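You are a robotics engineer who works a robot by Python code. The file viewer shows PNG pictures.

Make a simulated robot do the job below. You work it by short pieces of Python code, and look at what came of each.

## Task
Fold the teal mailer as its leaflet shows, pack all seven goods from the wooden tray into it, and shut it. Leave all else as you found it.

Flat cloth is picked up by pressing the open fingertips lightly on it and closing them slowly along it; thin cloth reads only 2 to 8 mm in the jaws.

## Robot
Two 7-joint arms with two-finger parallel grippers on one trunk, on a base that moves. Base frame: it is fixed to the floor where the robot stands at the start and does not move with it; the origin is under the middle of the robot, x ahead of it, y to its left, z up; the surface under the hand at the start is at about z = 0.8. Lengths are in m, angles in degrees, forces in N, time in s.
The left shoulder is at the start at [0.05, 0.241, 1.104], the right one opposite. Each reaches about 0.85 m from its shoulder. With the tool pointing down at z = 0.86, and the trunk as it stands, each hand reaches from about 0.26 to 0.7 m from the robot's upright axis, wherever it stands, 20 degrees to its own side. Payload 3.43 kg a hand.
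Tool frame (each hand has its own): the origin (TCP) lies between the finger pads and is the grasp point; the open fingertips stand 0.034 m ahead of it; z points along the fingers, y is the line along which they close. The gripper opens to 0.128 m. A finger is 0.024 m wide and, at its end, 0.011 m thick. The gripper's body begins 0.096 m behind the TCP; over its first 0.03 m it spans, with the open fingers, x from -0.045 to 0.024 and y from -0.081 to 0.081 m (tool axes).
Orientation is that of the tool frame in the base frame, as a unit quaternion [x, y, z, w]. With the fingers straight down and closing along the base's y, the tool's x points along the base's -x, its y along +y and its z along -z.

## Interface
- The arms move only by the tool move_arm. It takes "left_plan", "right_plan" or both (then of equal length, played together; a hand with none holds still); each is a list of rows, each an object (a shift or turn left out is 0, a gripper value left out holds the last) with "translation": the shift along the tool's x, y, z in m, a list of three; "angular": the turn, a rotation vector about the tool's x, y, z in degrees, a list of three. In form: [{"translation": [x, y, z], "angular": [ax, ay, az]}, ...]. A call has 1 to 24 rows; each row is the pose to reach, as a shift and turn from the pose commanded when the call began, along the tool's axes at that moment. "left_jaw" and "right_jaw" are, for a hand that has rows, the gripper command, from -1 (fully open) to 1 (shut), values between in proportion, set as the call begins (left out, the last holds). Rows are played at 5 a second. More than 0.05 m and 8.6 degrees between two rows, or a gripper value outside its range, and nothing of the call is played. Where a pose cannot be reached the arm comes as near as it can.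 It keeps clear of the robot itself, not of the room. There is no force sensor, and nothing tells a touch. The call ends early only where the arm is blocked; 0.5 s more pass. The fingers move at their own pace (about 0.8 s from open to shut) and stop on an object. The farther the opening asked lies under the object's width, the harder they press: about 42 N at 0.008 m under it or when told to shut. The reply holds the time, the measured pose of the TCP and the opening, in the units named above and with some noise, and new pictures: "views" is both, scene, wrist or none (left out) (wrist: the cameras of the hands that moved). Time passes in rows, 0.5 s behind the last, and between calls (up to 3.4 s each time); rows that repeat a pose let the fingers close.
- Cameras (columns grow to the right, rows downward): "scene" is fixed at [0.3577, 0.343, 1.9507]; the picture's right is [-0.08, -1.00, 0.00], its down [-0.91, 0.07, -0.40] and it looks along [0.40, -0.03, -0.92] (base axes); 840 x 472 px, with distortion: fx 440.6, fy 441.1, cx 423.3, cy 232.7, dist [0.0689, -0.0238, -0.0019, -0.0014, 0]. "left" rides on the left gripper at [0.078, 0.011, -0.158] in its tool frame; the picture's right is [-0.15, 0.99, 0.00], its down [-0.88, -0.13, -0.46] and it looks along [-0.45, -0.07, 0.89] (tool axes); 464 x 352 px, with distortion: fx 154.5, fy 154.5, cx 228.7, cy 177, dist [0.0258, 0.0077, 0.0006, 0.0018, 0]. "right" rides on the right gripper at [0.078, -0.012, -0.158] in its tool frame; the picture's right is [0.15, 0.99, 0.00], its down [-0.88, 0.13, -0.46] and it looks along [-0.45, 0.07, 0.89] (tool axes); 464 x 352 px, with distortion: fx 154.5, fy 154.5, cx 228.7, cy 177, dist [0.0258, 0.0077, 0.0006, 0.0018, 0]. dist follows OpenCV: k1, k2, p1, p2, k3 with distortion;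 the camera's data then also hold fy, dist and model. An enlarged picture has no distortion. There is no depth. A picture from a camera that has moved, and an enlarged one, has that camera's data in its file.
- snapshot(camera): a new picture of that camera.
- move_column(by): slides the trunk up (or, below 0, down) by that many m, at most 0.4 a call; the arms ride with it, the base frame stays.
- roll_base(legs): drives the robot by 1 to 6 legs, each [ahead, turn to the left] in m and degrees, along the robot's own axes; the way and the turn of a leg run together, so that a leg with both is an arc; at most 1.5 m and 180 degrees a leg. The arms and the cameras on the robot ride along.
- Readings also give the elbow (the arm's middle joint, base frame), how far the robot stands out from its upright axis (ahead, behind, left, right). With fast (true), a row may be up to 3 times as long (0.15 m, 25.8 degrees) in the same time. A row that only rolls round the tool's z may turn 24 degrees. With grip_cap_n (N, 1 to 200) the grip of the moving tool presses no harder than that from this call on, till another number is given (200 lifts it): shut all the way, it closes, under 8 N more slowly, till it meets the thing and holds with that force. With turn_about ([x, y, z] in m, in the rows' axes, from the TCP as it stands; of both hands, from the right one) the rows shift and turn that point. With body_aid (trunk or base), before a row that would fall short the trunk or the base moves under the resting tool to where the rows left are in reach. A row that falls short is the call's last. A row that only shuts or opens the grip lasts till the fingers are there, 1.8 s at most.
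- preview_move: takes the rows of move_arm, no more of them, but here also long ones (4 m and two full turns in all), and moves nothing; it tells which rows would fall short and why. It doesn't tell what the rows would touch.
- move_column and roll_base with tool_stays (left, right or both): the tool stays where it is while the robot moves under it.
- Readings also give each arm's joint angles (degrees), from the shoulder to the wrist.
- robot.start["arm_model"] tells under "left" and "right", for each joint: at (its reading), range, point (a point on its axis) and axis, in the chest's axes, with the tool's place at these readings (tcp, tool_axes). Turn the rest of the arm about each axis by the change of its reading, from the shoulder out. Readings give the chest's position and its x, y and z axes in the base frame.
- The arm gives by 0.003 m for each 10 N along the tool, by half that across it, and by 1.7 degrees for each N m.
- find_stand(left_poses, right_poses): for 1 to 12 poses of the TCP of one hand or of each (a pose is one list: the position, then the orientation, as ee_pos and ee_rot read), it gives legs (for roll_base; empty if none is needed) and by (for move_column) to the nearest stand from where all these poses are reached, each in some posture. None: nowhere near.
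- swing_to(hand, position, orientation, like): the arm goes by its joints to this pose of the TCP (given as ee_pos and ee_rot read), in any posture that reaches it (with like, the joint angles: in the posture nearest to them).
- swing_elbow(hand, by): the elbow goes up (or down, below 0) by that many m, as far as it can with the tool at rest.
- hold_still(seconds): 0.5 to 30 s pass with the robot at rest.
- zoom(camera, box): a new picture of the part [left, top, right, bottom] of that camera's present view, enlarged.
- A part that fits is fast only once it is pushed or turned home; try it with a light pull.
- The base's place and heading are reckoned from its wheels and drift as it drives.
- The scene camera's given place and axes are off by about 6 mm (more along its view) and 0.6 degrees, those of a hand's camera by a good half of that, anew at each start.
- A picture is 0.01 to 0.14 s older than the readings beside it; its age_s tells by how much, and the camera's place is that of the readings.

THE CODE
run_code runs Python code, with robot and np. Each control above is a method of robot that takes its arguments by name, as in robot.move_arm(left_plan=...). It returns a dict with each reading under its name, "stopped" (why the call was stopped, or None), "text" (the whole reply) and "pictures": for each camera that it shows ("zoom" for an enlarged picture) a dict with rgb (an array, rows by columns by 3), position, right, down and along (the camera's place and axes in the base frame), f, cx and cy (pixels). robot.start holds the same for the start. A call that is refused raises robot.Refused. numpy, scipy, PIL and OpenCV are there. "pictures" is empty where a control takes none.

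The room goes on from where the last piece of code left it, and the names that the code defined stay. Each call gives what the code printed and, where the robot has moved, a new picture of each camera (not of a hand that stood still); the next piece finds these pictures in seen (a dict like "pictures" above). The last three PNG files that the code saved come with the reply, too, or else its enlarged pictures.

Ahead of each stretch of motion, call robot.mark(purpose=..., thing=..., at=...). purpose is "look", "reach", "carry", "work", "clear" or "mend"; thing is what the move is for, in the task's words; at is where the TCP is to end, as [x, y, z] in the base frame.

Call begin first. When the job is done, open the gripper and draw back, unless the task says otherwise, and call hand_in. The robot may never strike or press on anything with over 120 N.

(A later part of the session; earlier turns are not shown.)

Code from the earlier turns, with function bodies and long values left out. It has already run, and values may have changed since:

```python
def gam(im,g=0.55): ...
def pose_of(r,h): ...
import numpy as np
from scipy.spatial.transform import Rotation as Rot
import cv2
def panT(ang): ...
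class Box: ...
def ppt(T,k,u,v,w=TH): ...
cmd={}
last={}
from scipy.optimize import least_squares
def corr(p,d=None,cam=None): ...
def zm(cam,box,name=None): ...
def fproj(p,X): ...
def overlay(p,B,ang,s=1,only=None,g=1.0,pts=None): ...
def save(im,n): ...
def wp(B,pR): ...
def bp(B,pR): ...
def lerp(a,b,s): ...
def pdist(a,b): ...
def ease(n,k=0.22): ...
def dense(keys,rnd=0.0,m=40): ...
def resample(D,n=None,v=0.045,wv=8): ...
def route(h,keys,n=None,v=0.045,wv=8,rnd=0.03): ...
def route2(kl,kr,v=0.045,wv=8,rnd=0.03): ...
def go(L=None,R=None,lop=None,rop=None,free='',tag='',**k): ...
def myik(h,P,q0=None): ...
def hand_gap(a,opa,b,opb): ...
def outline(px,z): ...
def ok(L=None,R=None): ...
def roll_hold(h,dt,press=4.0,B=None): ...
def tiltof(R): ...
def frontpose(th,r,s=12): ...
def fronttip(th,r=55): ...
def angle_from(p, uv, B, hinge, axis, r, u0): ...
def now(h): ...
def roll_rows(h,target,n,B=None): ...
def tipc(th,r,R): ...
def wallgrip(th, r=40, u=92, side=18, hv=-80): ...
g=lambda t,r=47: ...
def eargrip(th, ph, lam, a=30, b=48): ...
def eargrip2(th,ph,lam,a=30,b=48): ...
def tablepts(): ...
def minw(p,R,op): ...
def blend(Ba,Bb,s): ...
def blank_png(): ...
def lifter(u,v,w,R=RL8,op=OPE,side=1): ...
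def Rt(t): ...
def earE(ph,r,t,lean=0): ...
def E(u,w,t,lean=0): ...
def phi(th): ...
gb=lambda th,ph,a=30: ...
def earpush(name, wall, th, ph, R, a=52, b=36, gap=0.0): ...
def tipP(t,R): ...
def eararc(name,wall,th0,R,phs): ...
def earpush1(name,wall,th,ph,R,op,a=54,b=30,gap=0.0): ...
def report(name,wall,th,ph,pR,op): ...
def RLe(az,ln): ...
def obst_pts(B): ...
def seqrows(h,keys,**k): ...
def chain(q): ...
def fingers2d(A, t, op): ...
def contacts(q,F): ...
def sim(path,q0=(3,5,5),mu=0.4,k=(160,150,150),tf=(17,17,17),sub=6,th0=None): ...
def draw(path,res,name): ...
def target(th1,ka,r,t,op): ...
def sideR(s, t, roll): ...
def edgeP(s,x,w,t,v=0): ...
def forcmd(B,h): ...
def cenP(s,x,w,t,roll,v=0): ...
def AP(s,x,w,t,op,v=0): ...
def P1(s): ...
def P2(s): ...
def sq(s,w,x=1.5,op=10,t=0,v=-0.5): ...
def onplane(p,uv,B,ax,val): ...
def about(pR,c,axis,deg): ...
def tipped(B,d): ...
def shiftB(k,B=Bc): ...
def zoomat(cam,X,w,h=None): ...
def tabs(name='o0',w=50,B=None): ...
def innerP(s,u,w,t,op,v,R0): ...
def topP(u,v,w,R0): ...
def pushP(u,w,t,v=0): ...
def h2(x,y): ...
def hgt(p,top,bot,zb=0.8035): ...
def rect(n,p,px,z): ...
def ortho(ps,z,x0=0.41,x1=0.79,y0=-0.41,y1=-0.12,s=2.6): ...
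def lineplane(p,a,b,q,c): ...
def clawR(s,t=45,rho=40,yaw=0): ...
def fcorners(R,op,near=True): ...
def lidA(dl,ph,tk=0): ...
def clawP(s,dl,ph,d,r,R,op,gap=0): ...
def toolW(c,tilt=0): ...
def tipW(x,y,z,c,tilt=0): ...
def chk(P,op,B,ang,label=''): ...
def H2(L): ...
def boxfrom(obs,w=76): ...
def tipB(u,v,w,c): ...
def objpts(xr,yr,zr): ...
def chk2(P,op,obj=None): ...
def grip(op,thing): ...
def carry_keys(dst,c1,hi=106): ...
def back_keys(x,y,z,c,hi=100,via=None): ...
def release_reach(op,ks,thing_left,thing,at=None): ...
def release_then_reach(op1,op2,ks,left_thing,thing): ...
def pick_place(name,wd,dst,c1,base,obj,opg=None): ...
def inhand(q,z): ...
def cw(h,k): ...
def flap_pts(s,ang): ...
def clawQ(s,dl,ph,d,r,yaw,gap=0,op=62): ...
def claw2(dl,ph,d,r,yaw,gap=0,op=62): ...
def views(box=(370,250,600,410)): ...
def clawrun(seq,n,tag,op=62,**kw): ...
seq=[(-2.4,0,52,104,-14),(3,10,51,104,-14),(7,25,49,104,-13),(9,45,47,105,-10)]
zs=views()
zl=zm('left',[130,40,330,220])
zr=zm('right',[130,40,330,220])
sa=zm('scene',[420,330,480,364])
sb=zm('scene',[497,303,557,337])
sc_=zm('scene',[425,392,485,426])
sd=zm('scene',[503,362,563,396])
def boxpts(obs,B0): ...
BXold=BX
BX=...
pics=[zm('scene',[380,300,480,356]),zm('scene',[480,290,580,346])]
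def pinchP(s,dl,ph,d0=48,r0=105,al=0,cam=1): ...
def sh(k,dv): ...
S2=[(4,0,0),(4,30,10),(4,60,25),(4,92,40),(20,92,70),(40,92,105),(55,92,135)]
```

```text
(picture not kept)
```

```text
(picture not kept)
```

```python
OFF={'left':np.array([0.5,0.0,3.0]),'right':np.array([1.5,0.0,0.0])}
hl=cw('left',pinchP(-1,3,0,r0=150,cam=1));hr=cw('right',pinchP(1,3,0,r0=150,cam=-1))
bl,br=bp(BX,cmd['left']),bp(BX,cmd['right'])
def via(b,h,f,p): return wp(BX,(np.array(p,float),lerp(b,bp(BX,h),f)[1]))
kl=[via(bl,hl,0.12,bl[0]+[-12,20,15]),via(bl,hl,0.55,[-188,108,268]),via(bl,hl,0.9,[-167,76,272]),hl]
kr=[via(br,hr,0.15,br[0]+[10,20,15]),via(br,hr,0.6,[183,108,265]),via(br,hr,0.92,[166,76,270]),hr]
Ll,Rr=route2(kl,kr,v=0.04,wv=8.4,rnd=0.02);print(len(Ll))
for dl in (8,0):
    chk(Ll,40,BX,lidA(dl,0),'L');chk(Rr,40,BX,lidA(dl,0),'R')
print(ok(Ll,Rr));print(np.round(myik('right',Rr)[[0,-1]]),np.round(myik('left',Ll)[[0,-1]]))
```

```text
23
L [(6.6, 'f+0'), (10.7, 'f+0'), (16.0, 'f+0'), (20.6, 'f+0'), (22.5, 'f+0'), (23.9, 'f+0'), (26.2, 'f+0'), (30.0, 'f+0'), (34.2, 'f+0'), (37.8, 'f+0'), (40.8, 'f-0'), (40.3, 'f-0'), (39.9, 'f-0'), (39.4, 'f-0'), (37.5, 'f-0'), (34.7, 'f-0'), (32.9, 'f-0'), (31.6, 'f-0'), (30.5, 'f-0'), (27.9, 'f-0'), (24.8, 'f-0'), (22.3, 'f-0'), (20.8, 'f-0')]
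R [(5.6, 'f-0'), (9.0, 'f-0'), (13.7, 'f-0'), (18.9, 'f-0'), (22.4, 'f-0'), (23.2, 'f-0'), (23.5, 'f-0'), (23.5, 'f-0'), (23.5, 'f-0'), (24.0, 'f-0'), (24.9, 'f-0'), (25.8, 'f-0'), (26.7, 'f-0'), (27.4, 'f-0'), (27.9, 'f-0'), (28.1, 'f-0'), (28.2, 'f-0'), (28.1, 'f-0'), (27.7, 'f-0'), (26.6, 'f-0'), (23.5, 'f-0'), (20.6, 'f-0'), (19.0, 'f-0')]
L [(-5.1, 'f+0'), (-4.6, 'f+0'), (-0.3, 'f+0'), (4.1, 'f+0'), (5.6, 'f+0'), (6.8, 'f+0'), (10.5, 'f+0'), (15.8, 'f+0'), (21.2, 'f+0'), (26.0, 'f+0'), (30.3, 'f+0'), (33.9, 'f+0'), (34.8, 'f-0'), (34.1, 'f-0'), (33.5, 'f-0'), (33.2, 'f-0'), (33.6, 'f-0'), (34.6, 'f-0'), (35.5, 'f-0'), (31.1, 'f+0'), (27.4, 'f+0'), (24.7, 'f+0'), (23.0, 'f+0')]
R [(-5.3, 'f-0'), (-5.2, 'f-0'), (-2.9, 'f-0'), (1.2, 'f-0'), (4.7, 'f-0'), (5.3, 'f-0'), (5.8, 'f-0'), (6.0, 'f-0'), (8.1, 'f-0'), (11.7, 'f-0'), (15.3, 'f-0'), (18.7, 'f-0'), (21.8, 'f-0'), (24.8, 'f-0'), (27.0, 'f-0'), (28.4, 'f-0'), (29.8, 'f-0'), (31.3, 'f-0'), (32.6, 'f-0'), (32.1, 'f+0'), (27.0, 'f+0'), (23.4, 'f+0'), (21.2, 'f+0')]
True
[[  89.   58.  -75.   98.  -64.   66.  -75.    0.    0.]
 [ 122.   30. -103.   86.  -65.   95.  -30.    0.    0.]] [[ 81.  42. -59.  72. 114. -88.  83.   0.   0.]
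 [117.  28. -97.  75. 109. -99. -50.   0.   0.]]
at 220 s; pictures: scene
```

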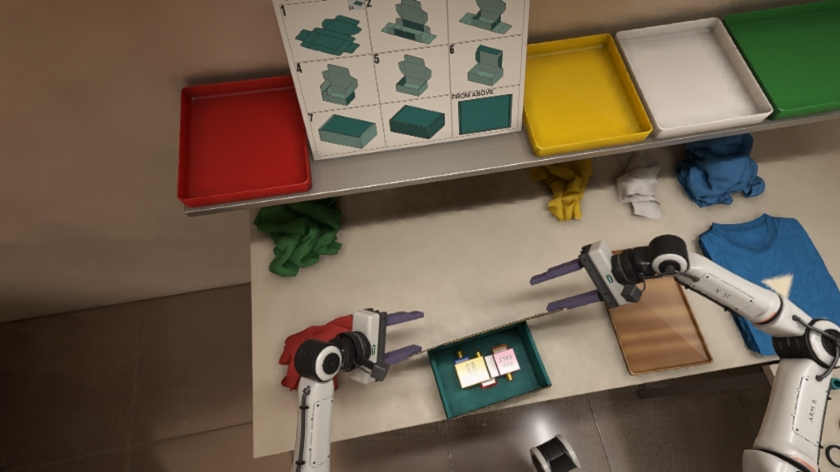

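```python
robot.mark(purpose='mend',thing="lid's dust flaps: take them between the pads, as the box slid when they were pushed",at=[float(x) for x in Rr[-1][0]])
go(Ll,Rr,lop=40,rop=40,tag='dust hover')
zs=views()
zl=zm('left',[140,70,320,220]);zr=zm('right',[140,70,320,220]);save(cv2.resize(gam(zl['rgb'],0.7),None,fx=2,fy=2),'o1');save(cv2.resize(gam(zr['rgb'],0.7),None,fx=2,fy=2),'o2')
```

```text
L * box [-159.5   72.   259.3] err [ 0.7 -0.9 -2.2] [-0.15  0.66  0.1 ] op 40.1 q [ 113   28  -91   75  105 -102  -48]
R * box [161.4  73.6 257.4] err [-0.8  0.7 -1.1] [ 0.1  -0.02  0.01] op 39.6 q [114  31 -90  86 -73 102 -27]
["left joints allow a turn about the tool's z of: [120.0, -240.0]", "right joints allow a turn about the tool's z of: [220.0, -140.0]"]
at 226 s; pictures: scene, right, left, o0.png, o1.png, o2.png
```

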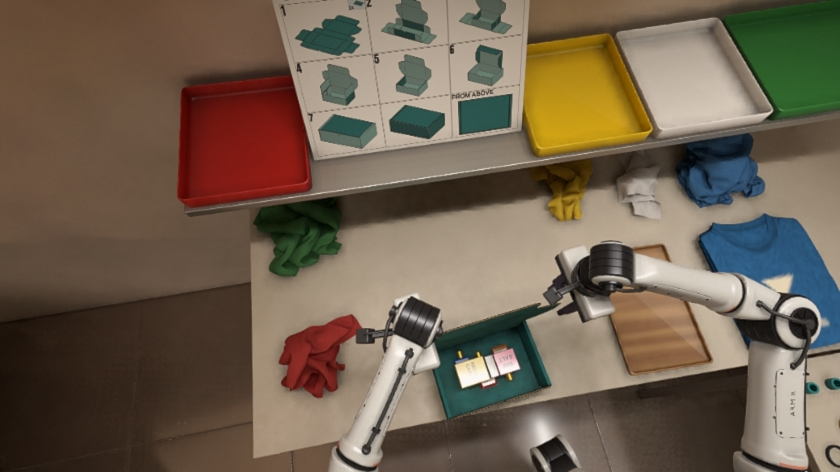

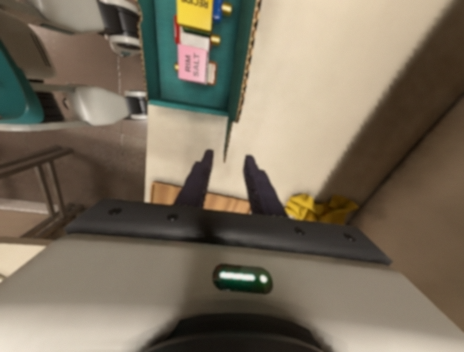

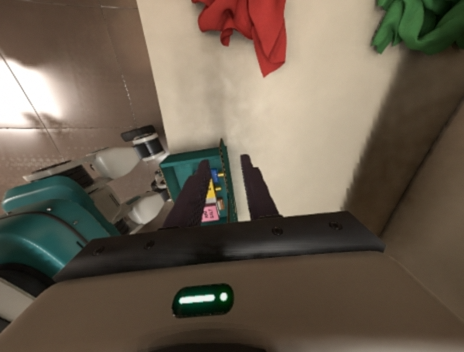

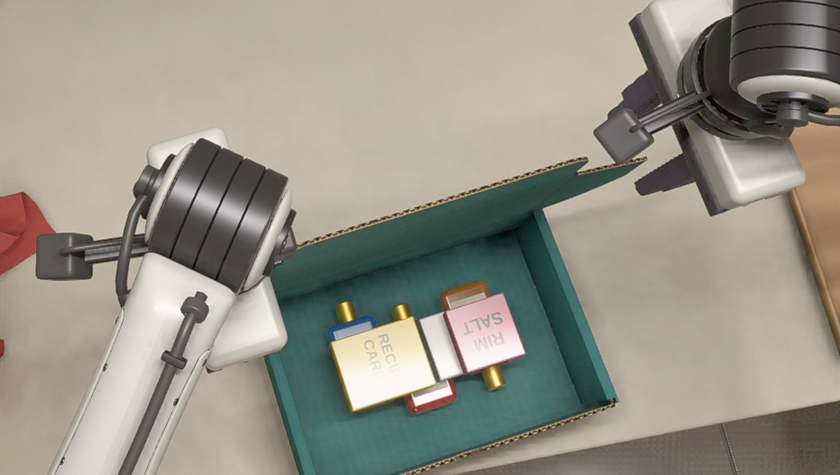

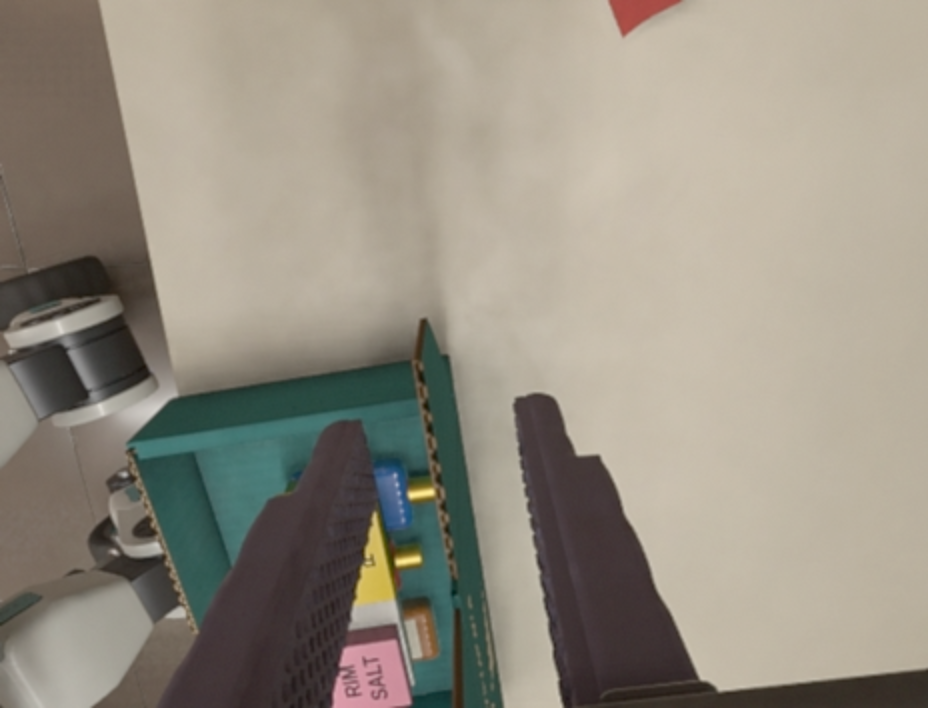

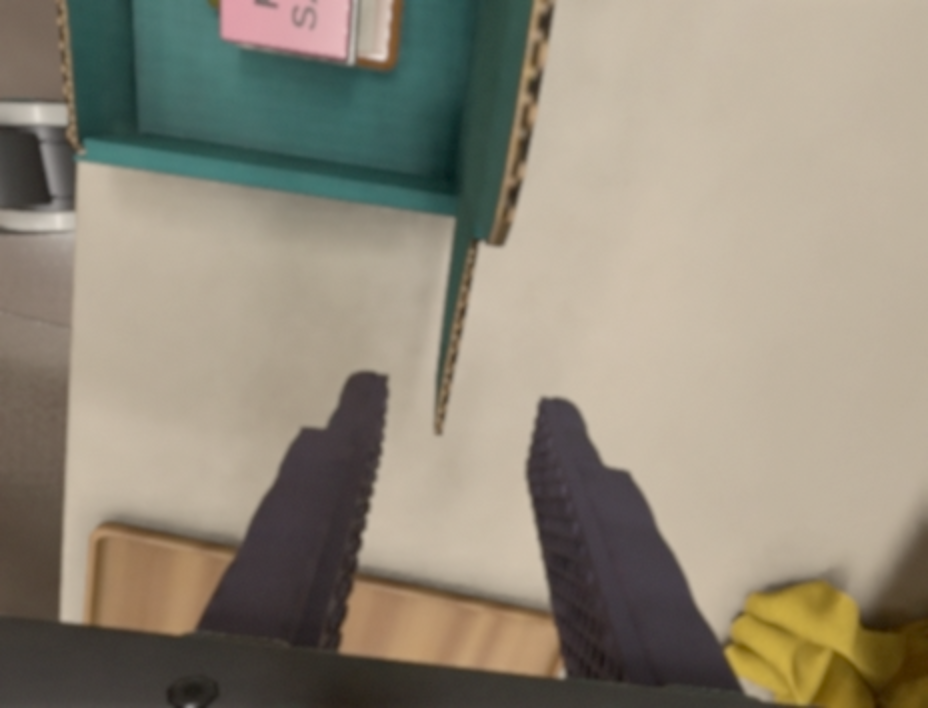

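```python
def fit_hand(p,obs,B0,x0,keys,zs_=0.003):
    cp=corr(p)
    def un(x):
        a=lidA(x[4],0);a.update(zip(keys,x[5:]));return Box(x[0],x[1],x[2],x[3],0.997),a
    def f(x):
        B,a=un(x);T=panT(a);r=[]
        for q,k,P in obs:
            X=ppt(T,k,P[0],P[1],1.5) if k else np.array(P,float)
            r.append((fproj(cp,B.w(X))[0]-np.array(h2(*q)))*(300/p['f']))
        return np.r_[np.concatenate(r),(x[3]-0.8)/zs_*0.5,(x[2]-B0.hd)*0.5]
    s=least_squares(f,[B0.x,B0.y,B0.hd,0.8]+list(x0),x_scale=[.001,.001,.2,.001]+[1]*len(x0));B,a=un(s.x);print(B,np.round(s.x[4:],1),np.round(s.fun,1));return B,s.x[4:]
Bl,xl=fit_hand(zl,[((418,360),'dustL',(-175.7,276.7)),((424,320),'dustL',(-176,219.6)),((455,590),'dustL',(-112.7,299)),((131,443),None,(-125.5,-80.3,75.5)),((178,397),None,(-125,-80,0.5)),((448,355),None,(-125,80,0.5))],BX,[3,0],['dustL'])
Br,xr=fit_hand(zr,[((439,434),'dustR',(175.7,276.7)),((474,241),'dustR',(112.7,299)),((78,161),None,(125.5,-80.3,75.5)),((87,138),None,(115.6,-76.2,76)),((140,130),None,(116,-73.3,3))],BX,[3,0],['dustR'])
for h in ('left','right'):
    a=now(h);print(h,np.round(BX.b(a[0]),1),np.round((cmd[h][0]-a[0])@BX.R*1000,1),np.round(np.degrees(Rot.from_matrix(cmd[h][1]@a[1].T).as_rotvec())@BX.R,2))
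print(np.round(BX.b(Bl.w((0,0,0))),1),np.round(BX.b(Br.w((0,0,0))),1))
print(np.round(BX.b(wp(Bl,pinchP(-1,xl[0],xl[1],cam=1))[0]),1),np.round(BX.b(wp(Br,pinchP(1,xr[0],xr[1],cam=-1))[0]),1))
save(overlay(corr(zl),Bl,lidA(xl[0],xl[1]),s=2,g=0.7),'o1');save(overlay(corr(zr),Br,lidA(xr[0],xr[1]),s=2,g=0.7),'o2');blank_png()
```

```text
Box(0.4688,0.1756,12.50,0.8034,0.9970) [5.1 3.7] [-1.2  2.   2.   0.1  0.2 -2.8 -1.5  0.8 -1.4  0.2  1.9  0.1  0.6 -0.2]
Box(0.4664,0.1724,12.26,0.7962,0.9970) [3.1 0.3] [ 0.  -0.3 -0.   0.1 -1.1 -0.2 -1.5 -0.9  3.2  1.6 -0.6 -0.3]
left [-158.6   73.7  259.7] [-1.6 -0.8  1.8] [-0.05 -0.77  0.02]
right [161.2  71.4 259.8] [ 1.   1.5 -1.3] [ 0.1   0.13 -0.04]
[-1.7 -0.3  3.4] [ 0.9 -3.4 -3.8]
[-161.9   67.7  216.3] [162.3  69.7 209.8]
at 226 s; pictures: o1.png, o2.png, none.png
```

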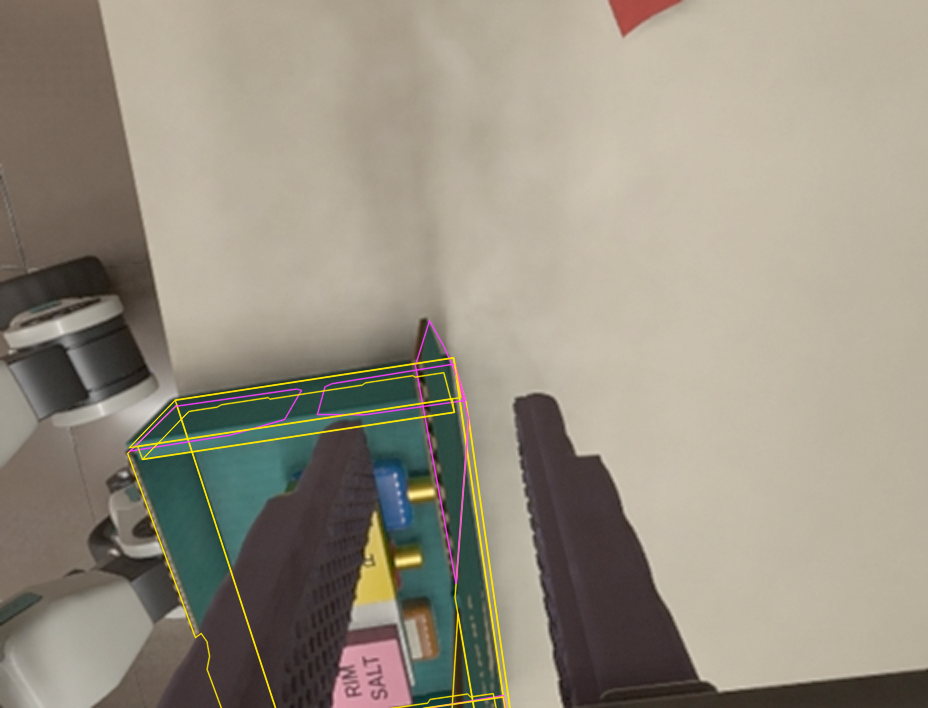

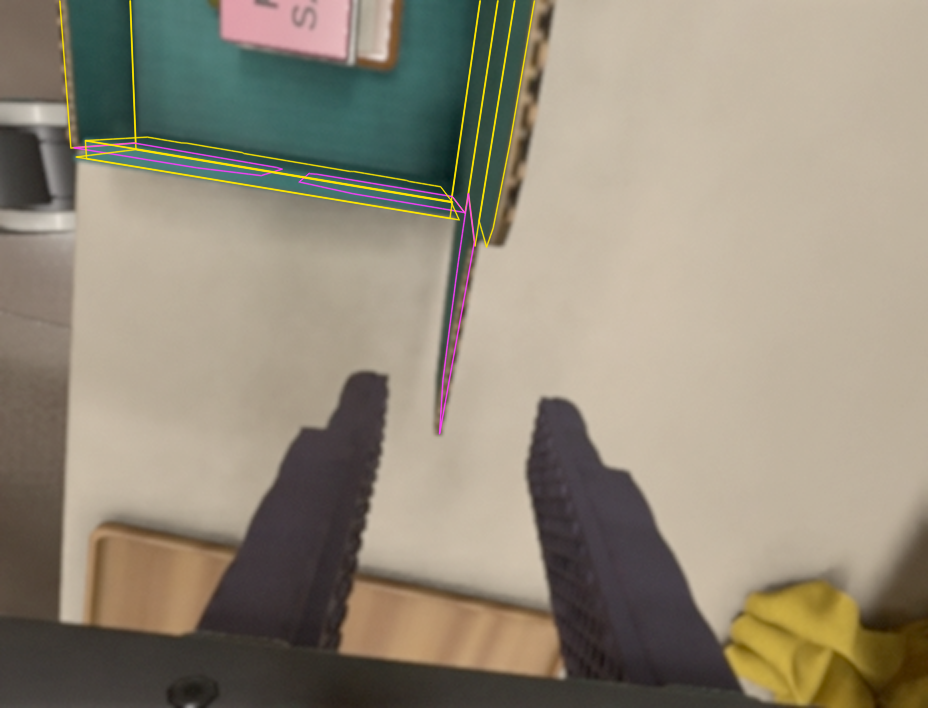

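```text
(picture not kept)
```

```python
BP=Box(*BX.w((0,-2,0))[:2],12.6,0.8,0.997)
OFF={'left':np.array([-1.3,-0.3,3.0]),'right':np.array([1.0,0.8,-2.2])}
def pin2(dl,ph,dv,r0=105):
    o=[]
    for s,h,cam in ((-1,'left',1),(1,'right',-1)):
        k=pinchP(s,dl,ph,r0=r0,cam=cam);o.append(wp(BP,(k[0]+OFF[h]+np.array([0,dv,0]),k[1])))
    return o
a=pin2(4,1,0)
robot.mark(purpose='reach',thing="lid's dust flaps",at=[float(x) for x in a[1][0]])
Ll,Rr=route('left',[a[0]],n=3),route('right',[a[1]],n=3)
go(Ll,Rr,tag='dust down')
go([a[0]],[a[1]],lop=0,rop=0,grip_cap_n=28,tag='dust pinch')
E0={h:(pose_of(last,h)[0]-cmd[h][0])@BX.R*1000 for h in cmd}
zl=zm('left',[140,70,320,220]);zr=zm('right',[140,70,320,220]);save(np.hstack([gam(zl['rgb'],0.7),gam(zr['rgb'],0.7)]),'o1');blank_png();save(np.zeros((8,8,3),np.uint8),'none2')
```

```text
L * box [-160.8   70.3  212.4] err [ 0.9 -0.1 -3.9] [-0.28  0.53 -0.17] op 40.1 q [108  31 -92  82 101 -97 -45]
R * box [160.1  68.8 213.8] err [-1.9 -1.4  2.7] [-0.1  -0.14  0.09] op 39.6 q [110  33 -92  92 -76  97 -23]
["left joints allow a turn about the tool's z of: [120.0, -220.0]", "right joints allow a turn about the tool's z of: [200.0, -150.0]"]
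L * box [-158.9   69.7  212. ] err [ 2.8 -0.7 -4.3] [-0.12  0.5   0.15] op 2.1 q [108  31 -92  82 101 -97 -45]
R * box [160.8  68.4 213.8] err [-1.2 -1.7  2.7] [-0.33 -0.03  0.09] op 1.9 q [110  33 -92  92 -76  97 -23]
["left joints allow a turn about the tool's z of: [120.0, -220.0]", "right joints allow a turn about the tool's z of: [200.0, -150.0]"]
at 230 s; pictures: scene, right, left, o1.png, none.png, none2.png
```

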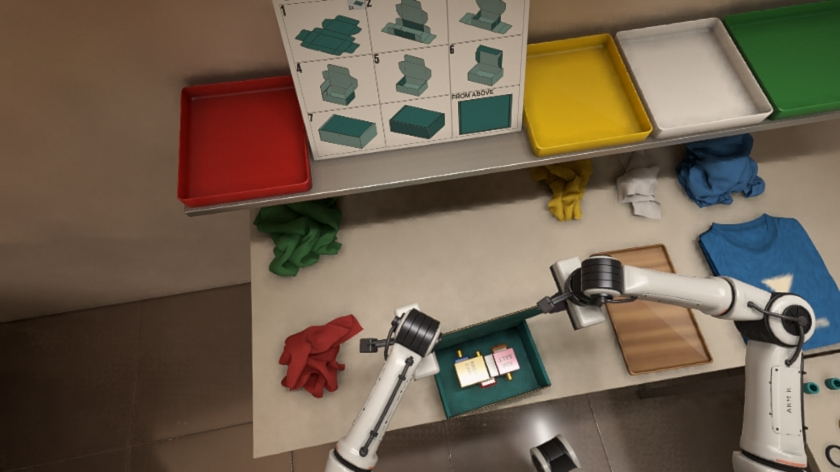

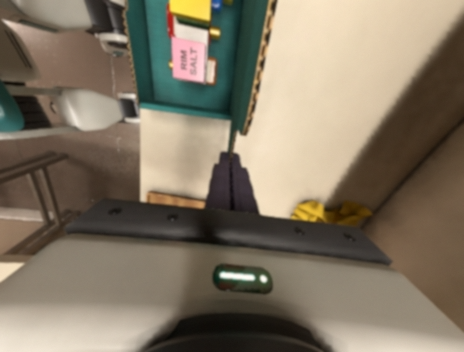

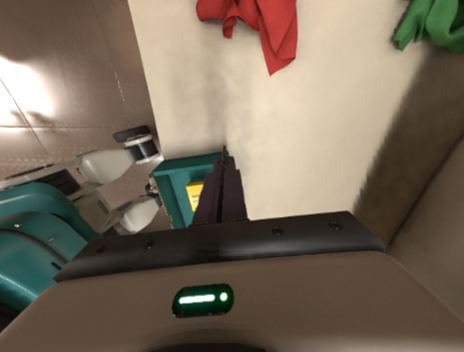

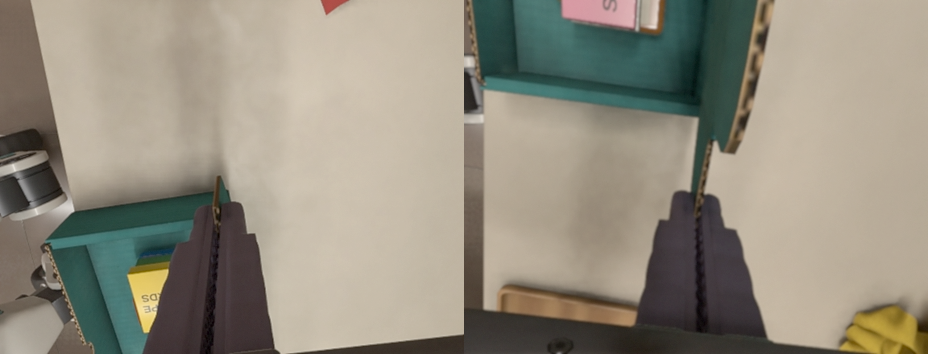

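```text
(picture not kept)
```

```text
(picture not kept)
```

```python
OFF={'left':np.array([-1.8,0.2,5.0]),'right':np.array([1.3,0.3,-3.3])}
GR_={'left':(47,102.5),'right':(47.5,106.5)}
def pin2(dl,ph,dv):
    o=[]
    for s,h,cam in ((-1,'left',1),(1,'right',-1)):
        k=pinchP(s,dl,ph,d0=GR_[h][0],r0=GR_[h][1],cam=cam);o.append(wp(BP,(k[0]+OFF[h]+np.array([0,dv,0]),k[1])))
    return o
a=pin2(4,1,0);print([np.round((a[i][0]-cmd[h][0])@BX.R*1000,1) for i,h in enumerate(('left','right'))])
e=ease(14);K=[pin2(4+2*s,1+95*s,45*s) for s in e]
Ll=[k[0] for k in K];Rr=[k[1] for k in K]
print(max(pdist(x,y)[1] for x,y in zip(Ll,Ll[1:])),[hand_gap(x,3,y,3)[0] for x,y in zip(Ll,Rr)])
robot.mark(purpose='work',thing="lid's dust flaps: fold in",at=[float(x) for x in Rr[-1][0]])
if ok(Ll,Rr): go(Ll,Rr,tag='dust fold')
zs=views()
zl=zm('left',[120,40,340,220]);zr=zm('right',[120,40,340,220]);save(cv2.resize(gam(zl['rgb'],0.7),None,fx=1.5,fy=1.5),'o1');save(cv2.resize(gam(zr['rgb'],0.7),None,fx=1.5,fy=1.5),'o2')
```

```text
[array([ 0.5,  0.7, -0.5]), array([-0.2, -0.6,  0.4])]
8.236911759063677 [170.1, 164.9, 157.8, 151.0, 146.0, 142.6, 140.9, 136.2, 121.6, 109.2, 99.3, 93.0, 83.6, 77.1]
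L * box [-107.3   65.5  207.4] err [ 2.   0.1 -3.2] [-0.47  0.26 -0.04] op 1.9 q [113  26 -98  84 106 -90  56]
R * box [108.   62.8 206.5] err [-1.3 -1.   0.3] [-0.08 -0.05  0.29] op 1.9 q [ 116   25 -100   91  -73   89   76]
["left joints allow a turn about the tool's z of: [230.0, -120.0]", "right joints allow a turn about the tool's z of: [100.0, -250.0]"]
at 233 s; pictures: scene, right, left, o0.png, o1.png, o2.png
```

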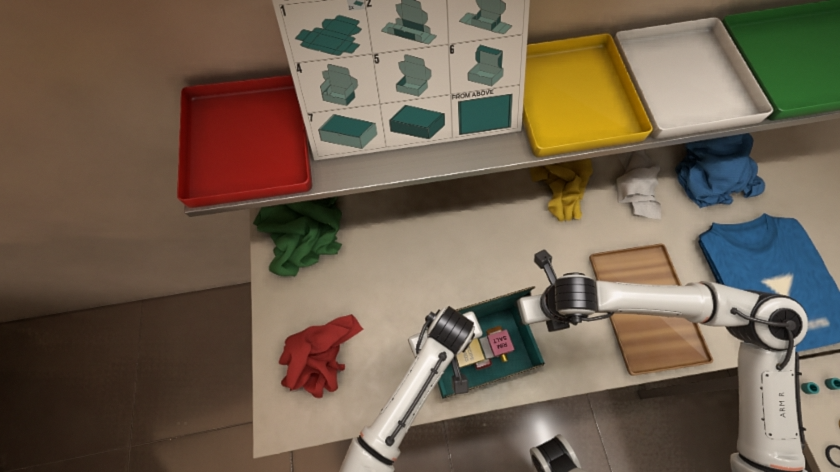

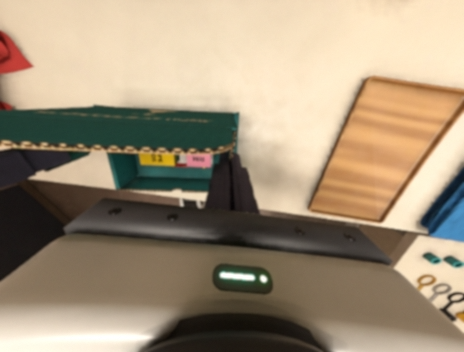

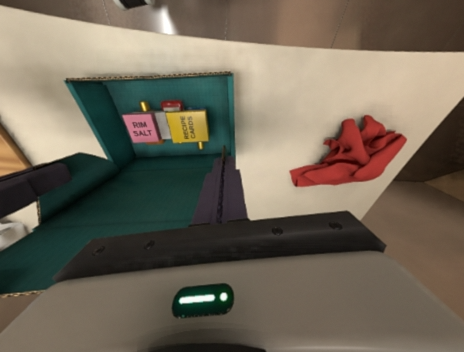

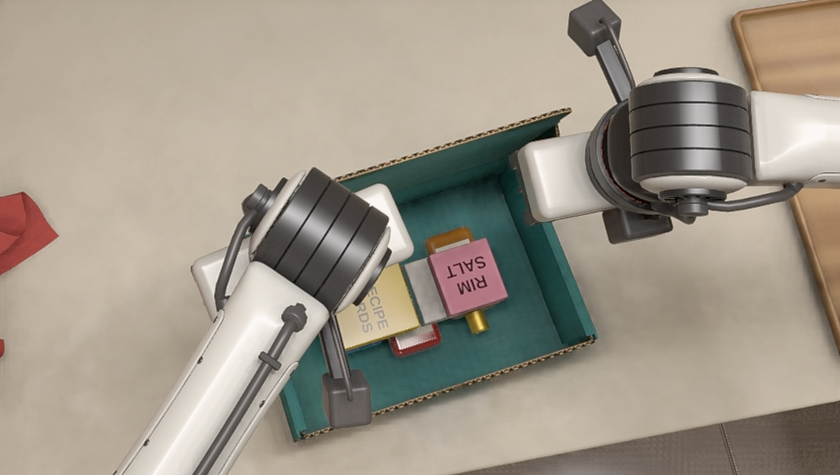

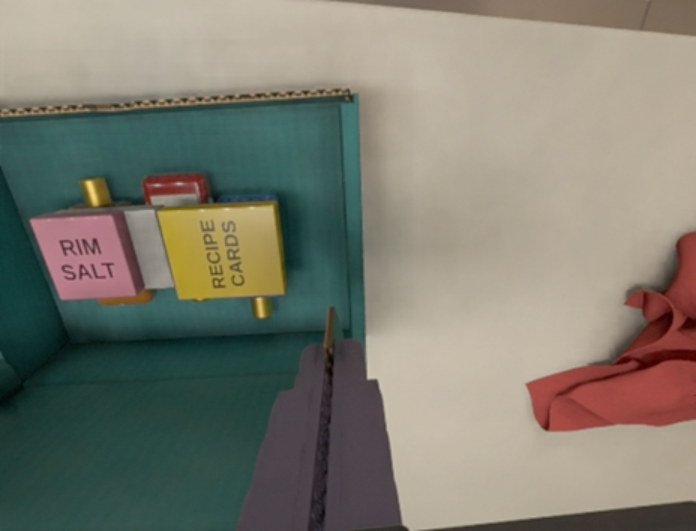

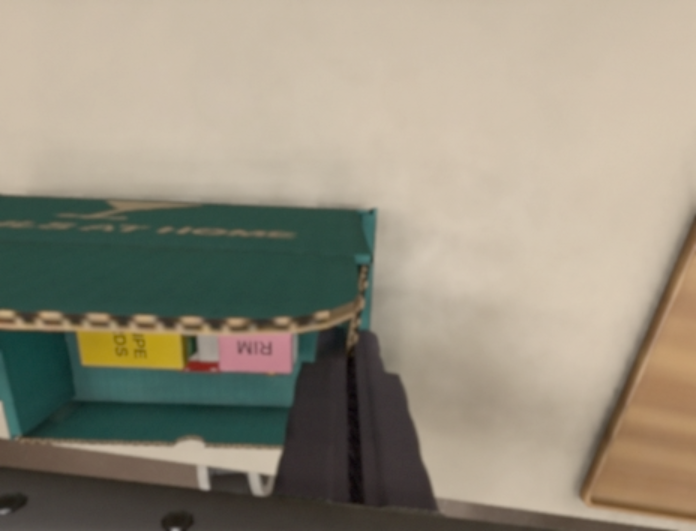

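```python
e=ease(12);K=[pin2(6+49*s,96,45+90*s) for s in e]
Ll=[k[0] for k in K];Rr=[k[1] for k in K]
print([hand_gap(x,3,y,3)[0] for x,y in zip(Ll,Rr)],[minw(*bp(BX,x),3) for x in Ll])
good=ok(Ll,Rr);print(np.round(myik('left',Ll)[-1]),np.round(myik('right',Rr)[-1]))
robot.mark(purpose='work',thing='lid: lower it with the dust flaps inside',at=[float(x) for x in Rr[-1][0]])
if good: go(Ll,Rr,tag='lid lower')
BN=Box(*BP.w((0,135,0))[:2],BP.hd,0.8,0.997)
zs=views((370,220,600,380))
zl=zm('left',[60,40,340,220]);zr=zm('right',[60,40,340,220]);save(cv2.resize(gam(zl['rgb'],0.6),None,fx=2,fy=2),'o1');save(cv2.resize(gam(zr['rgb'],0.6),None,fx=2,fy=2),'o2')
```

```text
[77.1, 77.1, 77.1, 77.1, 77.2, 77.2, 77.2, 77.3, 77.3, 77.4, 77.4, 77.4] [173.2, 168.9, 162.3, 154.6, 146.4, 137.6, 128.5, 118.9, 109.1, 99.7, 93.0, 89.4]
[ 77.  42. -87. 127.  25. -80.  88.   0.   0.] [ 102.   25. -114.  127. -144.   91.  123.    0.    0.]
L * box [-107.5   75.   118.2] err [ 1.8 -2.6 -1.6] [-0.39  0.51 -0.34] op 2.0 q [ 102   38 -114  127   30  -71  106]
R * box [107.   70.3 114.7] err [-2.3 -2.9  1.4] [-0.31 -0.49  0.37] op 1.9 q [ 111   21 -121  127 -139   86  130]
["left joints allow a turn about the tool's z of: [310.0, -150.0]", "right joints allow a turn about the tool's z of: [80.0, -330.0]"]
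at 236 s; pictures: scene, right, left, o0.png, o1.png, o2.png
```

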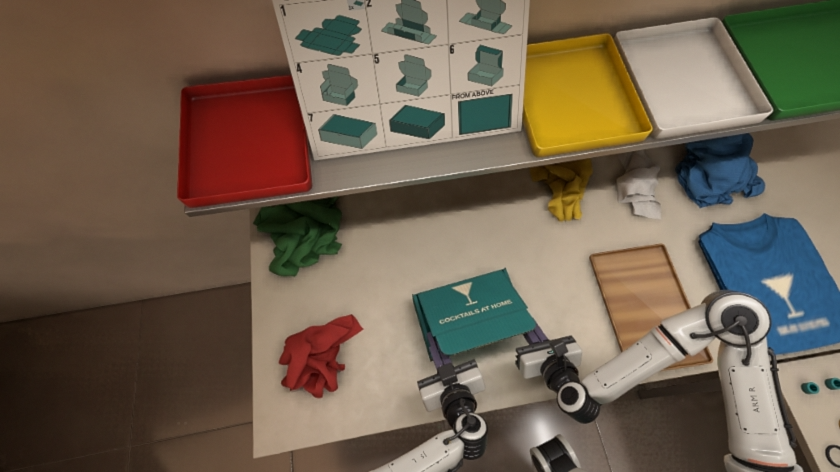

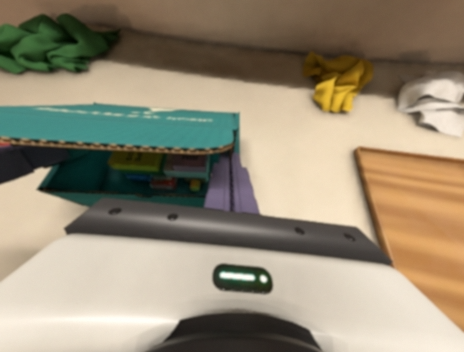

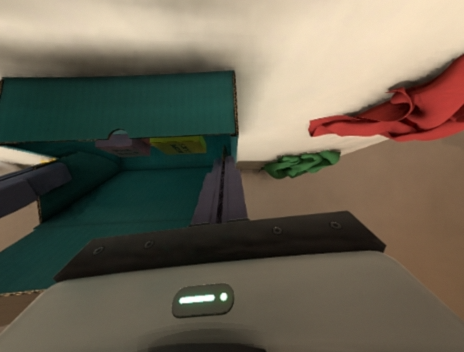

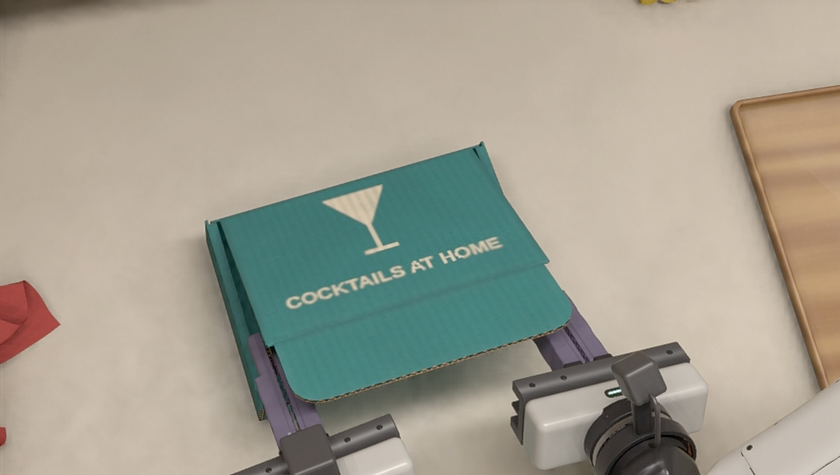

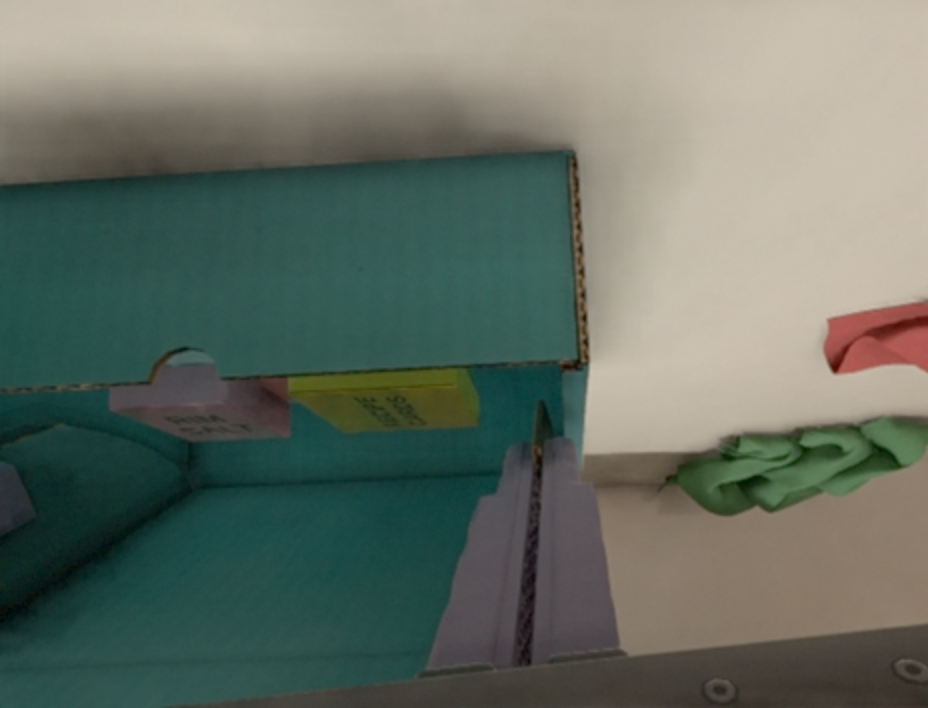

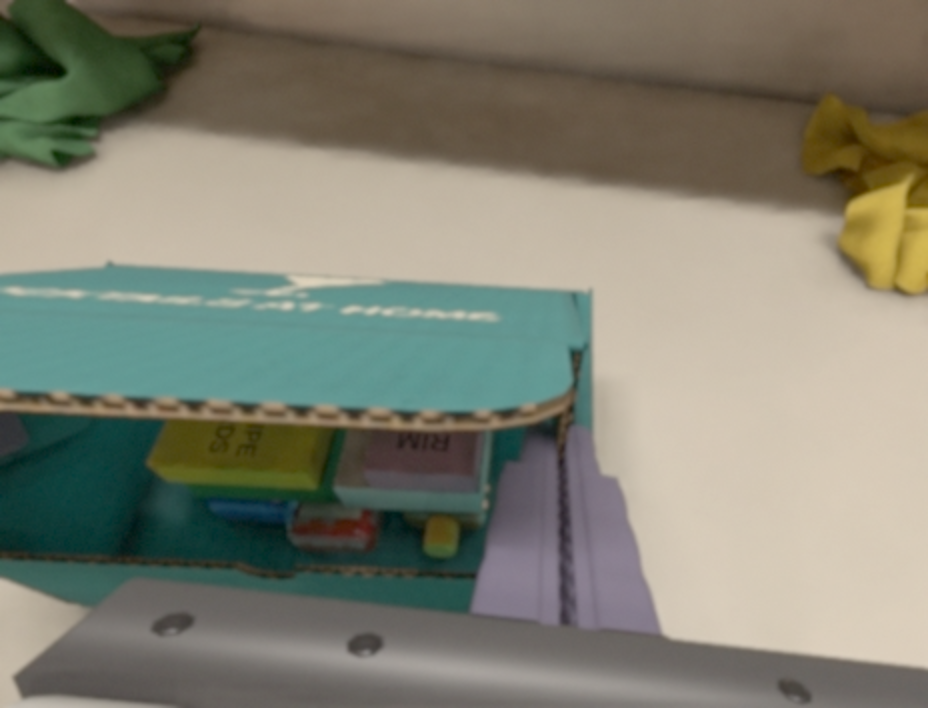

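```python
sa=zm('scene',[408,284,468,318]);sb=zm('scene',[480,260,540,294]);sc_=zm('scene',[415,326,475,360]);sd=zm('scene',[490,302,550,336])
save(np.vstack([np.hstack([gam(z['rgb'],0.6)[:470] for z in zz]) for zz in ((sa,sb),(sc_,sd))]),'o0')
save(overlay(corr(zs),BN,lidA(55,96),g=0.7),'o1');blank_png()
```

```text
at 236 s; pictures: o0.png, o1.png, none.png
```

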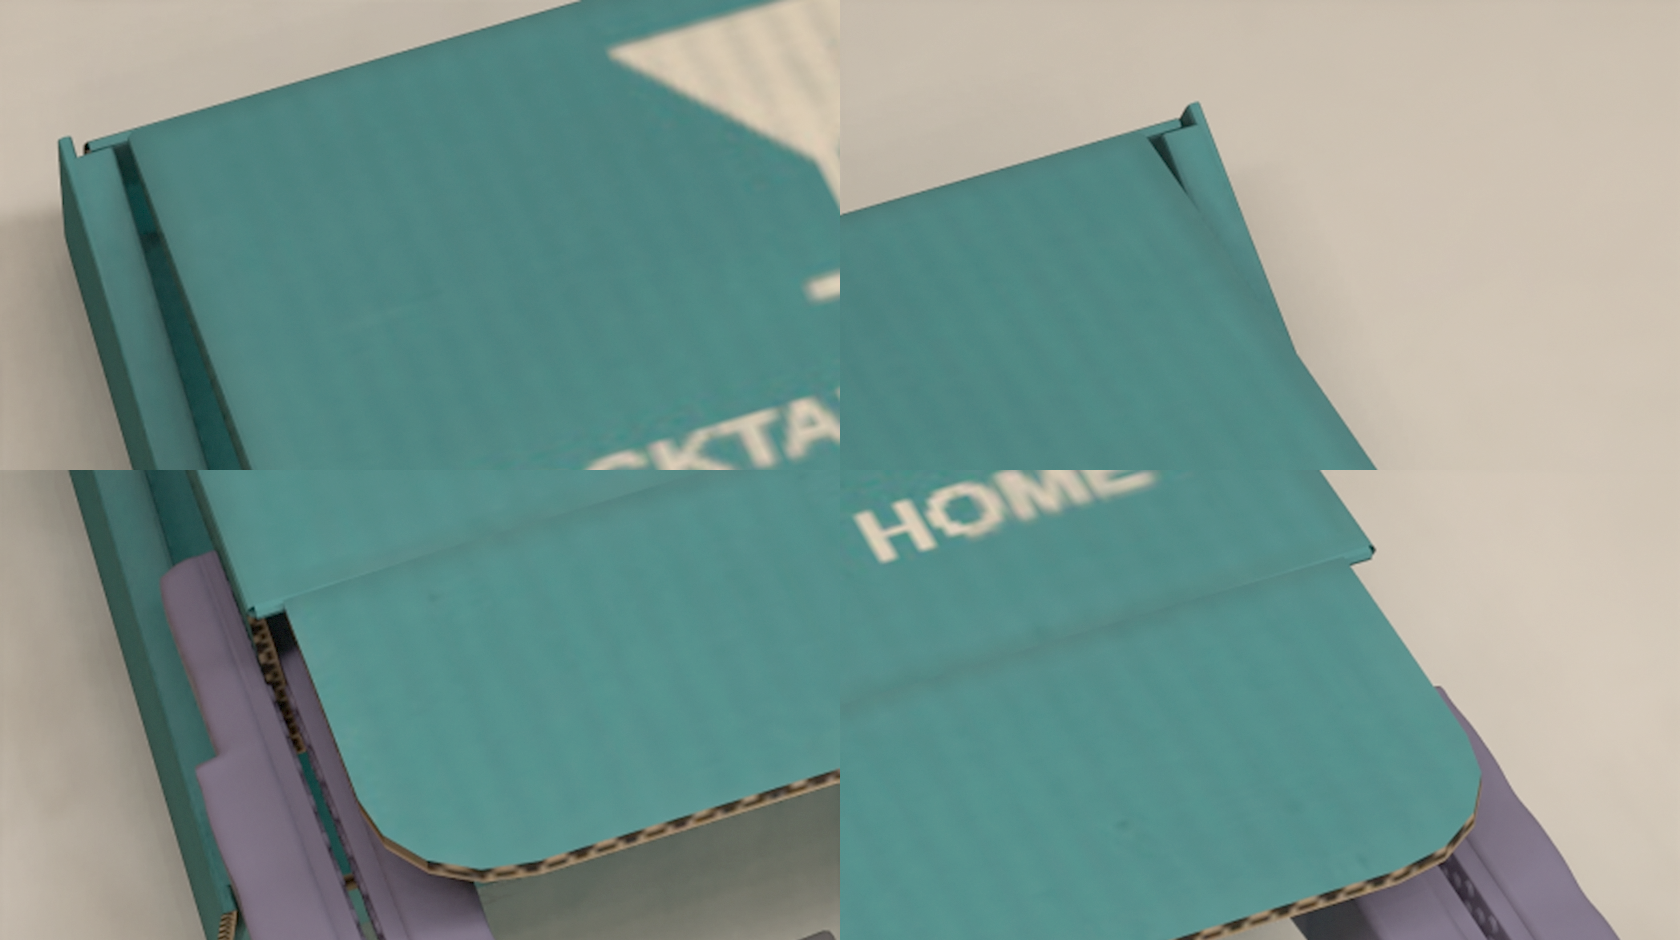

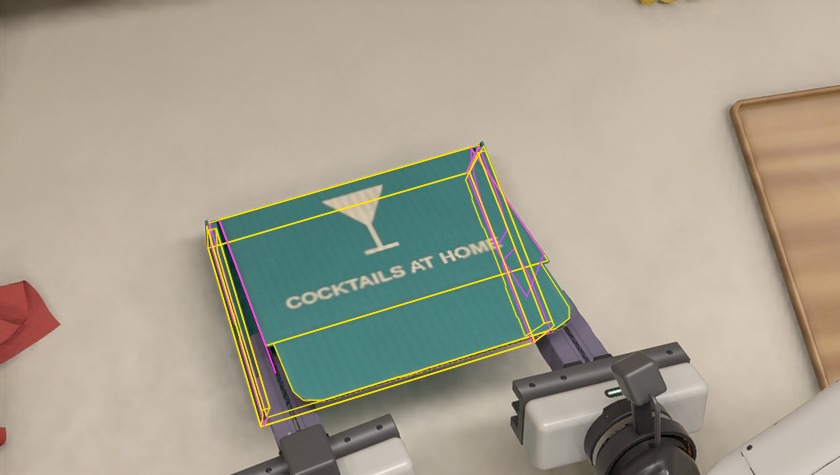

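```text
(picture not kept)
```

```python
def fit_all(obs,B0,a0,keys,pri=10):
    cps={id(p):corr(p) for p,*_ in obs}
    def un(x):
        a=dict(a0);a.update(zip(keys,x[3:]));return Box(x[0],x[1],x[2],0.8,0.997),a
    def f(x):
        B,a=un(x);T=panT(a);r=[]
        for p,q,k,P in obs:
            X=B.w(ppt(T,k,*P) if k else np.array(P,float));c=cps[id(p)]
            r.append((fproj(c,X)[0]-np.array(q))*np.linalg.norm(X-c['position'])*1000/p['f'])
        return np.r_[np.concatenate(r),(x[3:]-np.array([a0[k] for k in keys]))/pri]
    s=least_squares(f,[B0.x,B0.y,B0.hd]+[a0[k] for k in keys],x_scale=[.001,.001,.2]+[1]*len(keys));B,a=un(s.x);print(B,{k:round(float(a[k]),1) for k in keys},np.round(s.fun,1));return B,a
obs=[(sa,(64,138),None,(-124.5,80.3,75.7)),(sb,(355,103),None,(124.5,80.3,75.7)),(sa,(66,238),None,(-125,80,0.5)),(sa,(114,149),None,(-115.6,76.2,76)),
(sa,(90,144),'back',(-121,152,1)),(sb,(342,121),'back',(121,152,1)),(sc_,(255,139),'lid',(-112.7,306.5,0)),(sd,(530,80),'lid',(112.7,306.5,0)),
(sc_,(490,400),'tuck',(-86,372.5,0)),(sd,(595,383),'tuck',(86,372.5,0)),(sc_,(228,417),None,(-124.5,-80.3,75.7))]
Bq,Aq=fit_all(obs,BN,lidA(55,96),['back','lid','tuck'])
print(np.round(BN.b(Bq.w((0,0,0))),1))
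z1=zoomat('left',Bq.w((-120,-80,72)),40);z2=zoomat('right',Bq.w((118,78,76)),40);z3=zoomat('left',Bq.w((116,20,76)),70)
save(np.hstack([cv2.resize(gam(z['rgb'],0.5),(464,352)) for z in (z1,z2,z3)]),'o0')
T=panT(Aq);print('hinge',np.round(ppt(T,'lid',0,153.3,1.5),1),'crease',np.round(ppt(T,'lid',0,306.5,1.5),1),'tip',np.round(ppt(T,'tuck',0,372.5,1.5),1))
blank_png();save(np.zeros((8,8,3),np.uint8),'none2')
```

```text
Box(0.6042,0.2030,12.43,0.8000,0.9970) {'back': 93.0, 'lid': 52.2, 'tuck': -1.9} [-0.5 -1.1  1.  -1.2 -0.1  0.5  0.2 -1.7 -0.8  0.8  1.   0.4 -0.8  0.1  0.5 -0.1  6.4 -2.5 -6.1  1.6 -0.7  3.3  0.5 -0.5 -0.2]
[1.1 5.2 0. ]
hinge [ 0.  76.2 74.7] crease [  0.  -49.5 162.2] tip [   0.  -102.4  201.7]
at 236 s; pictures: o0.png, none.png, none2.png
```

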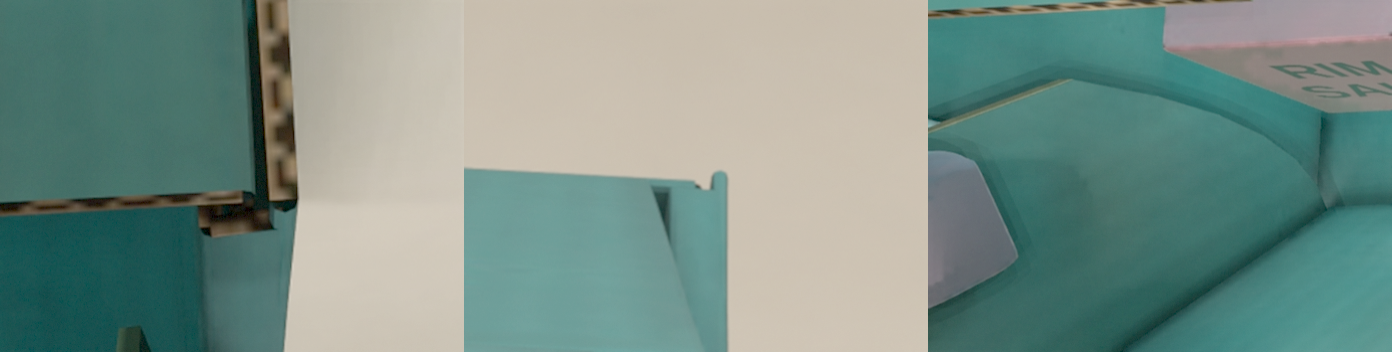

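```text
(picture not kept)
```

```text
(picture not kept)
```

```python
BX=Bq;A=dict(Aq);A['back']=92.3;A['lid']=52.9;A['dustR']=88
def tuckP(ang,u=88,l=46,off=0):
    T=panT(ang);Q=T['tuck'][0];z=np.array([-1.,0,0]);x=-Q[:,1];R=np.stack([x,np.cross(z,x),z],1)
    return tipP(ppt(T,'tuck',u,306.5+l,1.5+off),R)
OFF['right']=np.array([0.5,0.5,-1.6])
hr=cw('right',tuckP(A,u=135))
p,R=cmd['right'];b=bp(BX,cmd['right']);hb=bp(BX,hr)
def tipkey(t,f): return wp(BX,tipP(t,lerp(b,hb,f)[1]))
t0=b[0]+b[1][:,2]*34;print(np.round(t0),np.round(hb[0]+hb[1][:,2]*34))
k1=(p-R[:,2]*0.045,R)
kr=[k1,tipkey(t0+[40,-45,32],0.10),tipkey([160,-85,175],0.7),hr]
Rr=route('right',kr,v=0.035,wv=8.4,rnd=0.015);print(len(Rr))
chk(Rr,24,BX,A,'R');print([hand_gap(x,24,cmd['left'],3)[0] for x in Rr]);print(ok(None,Rr))
roll=[cw('right',tuckP({**A,'tuck':ph})) for ph in (0,25,50,75,99)]+[cw('right',tuckP({**A,'tuck':99,'lid':66}))]
print(np.round(myik('right',Rr+dense([Rr[-1]]+roll,0,4))[[0,len(Rr)//2,len(Rr)-1,-9,-5,-1]]));print([minw(*bp(BX,x),3) for x in roll])
```

```text
[108. -36.  94.] [136. -85. 188.]
19
R [(4.0, 'f+0'), (6.2, 'f+0'), (18.1, 'f-0'), (22.0, 'f-0'), (28.9, 'f-0'), (31.8, 'f-0'), (32.7, 'f-0'), (33.4, 'f-0'), (35.3, 'f-0'), (35.0, 'f-0'), (35.0, 'f-0'), (36.1, 'f-0'), (37.3, 'f-0'), (38.0, 'f-0'), (37.3, 'f-0'), (35.1, 'f-0'), (33.4, 'f-0'), (32.4, 'f-0'), (31.5, 'f-0')]
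[77.4, 77.4, 86.1, 119.0, 143.7, 160.7, 177.4, 178.5, 180.1, 182.6, 185.9, 188.6, 190.1, 190.1, 188.8, 186.9, 183.8, 181.0, 179.4]
True
[[ 106.   23. -116.  128. -141.   91.  126.    0.    0.]
 [  79.   74.  -74.  128.  -89.   47.   80.    0.    0.]
 [  48.   65.  -57.   97.  -14.   55.   31.    0.    0.]
 [  32.   51.  -41.   94.  -33.   55.  -40.    0.    0.]
 [  31.   46.  -38.   89.  -37.   58.  -63.    0.    0.]
 [  28.   44.  -37.   86.  -38.   60.  -80.    0.    0.]]
[105.1, 96.8, 75.8, 60.2, 53.3, 26.7]
at 236 s; pictures: scene
```

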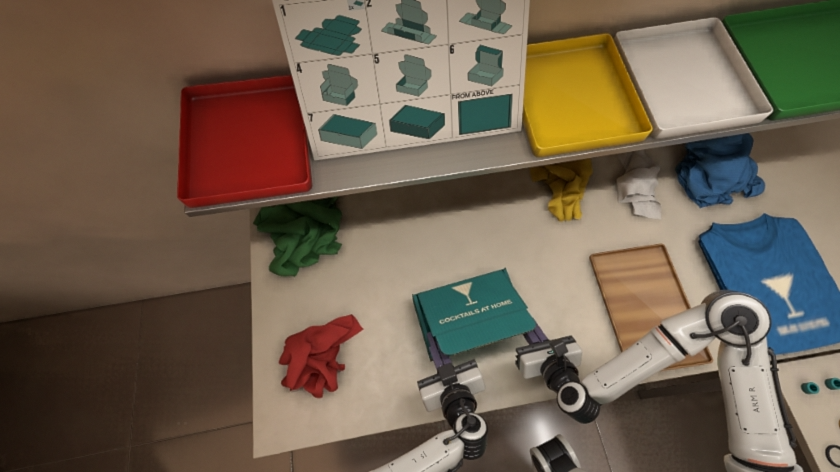

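```python
robot.mark(purpose='reach',thing="lid's tuck flap",at=[float(x) for x in cw('right',tuckP(A))[0]])
go(None,[cmd['right']]+Rr,rop=24,tag='to tuck')
print({k:last[k] for k in last if 'elbow' in k})
zs=views((370,220,600,380))
zr=zm('right',[110,30,350,220]);save(cv2.resize(gam(zr['rgb'],0.6),None,fx=2,fy=2),'o2')
zl=zm('left',[0,90,200,260]);save(cv2.resize(gam(zl['rgb'],0.5),None,fx=2,fy=2),'o1')
```

```text
L   box [-109.1  -63.9  118. ] err [ 1.4 -2.5 -1.8] [-0.23  0.65 -0.12] op 2.0 q [ 102   38 -114  127   29  -72  106]
R * box [168.8 -86.8 188.7] err [-0.7 -1.7  0.6] [0.05 0.03 0.05] op 23.9 q [ 80  68 -99  98   7  54  15]
["right joints allow a turn about the tool's z of: [170.0, -240.0]"]
{'left_elbow': [0.2066, 0.5097, 1.153], 'right_elbow': [0.4131, -0.4175, 1.0787]}
at 241 s; pictures: scene, right, o0.png, o2.png, o1.png
```

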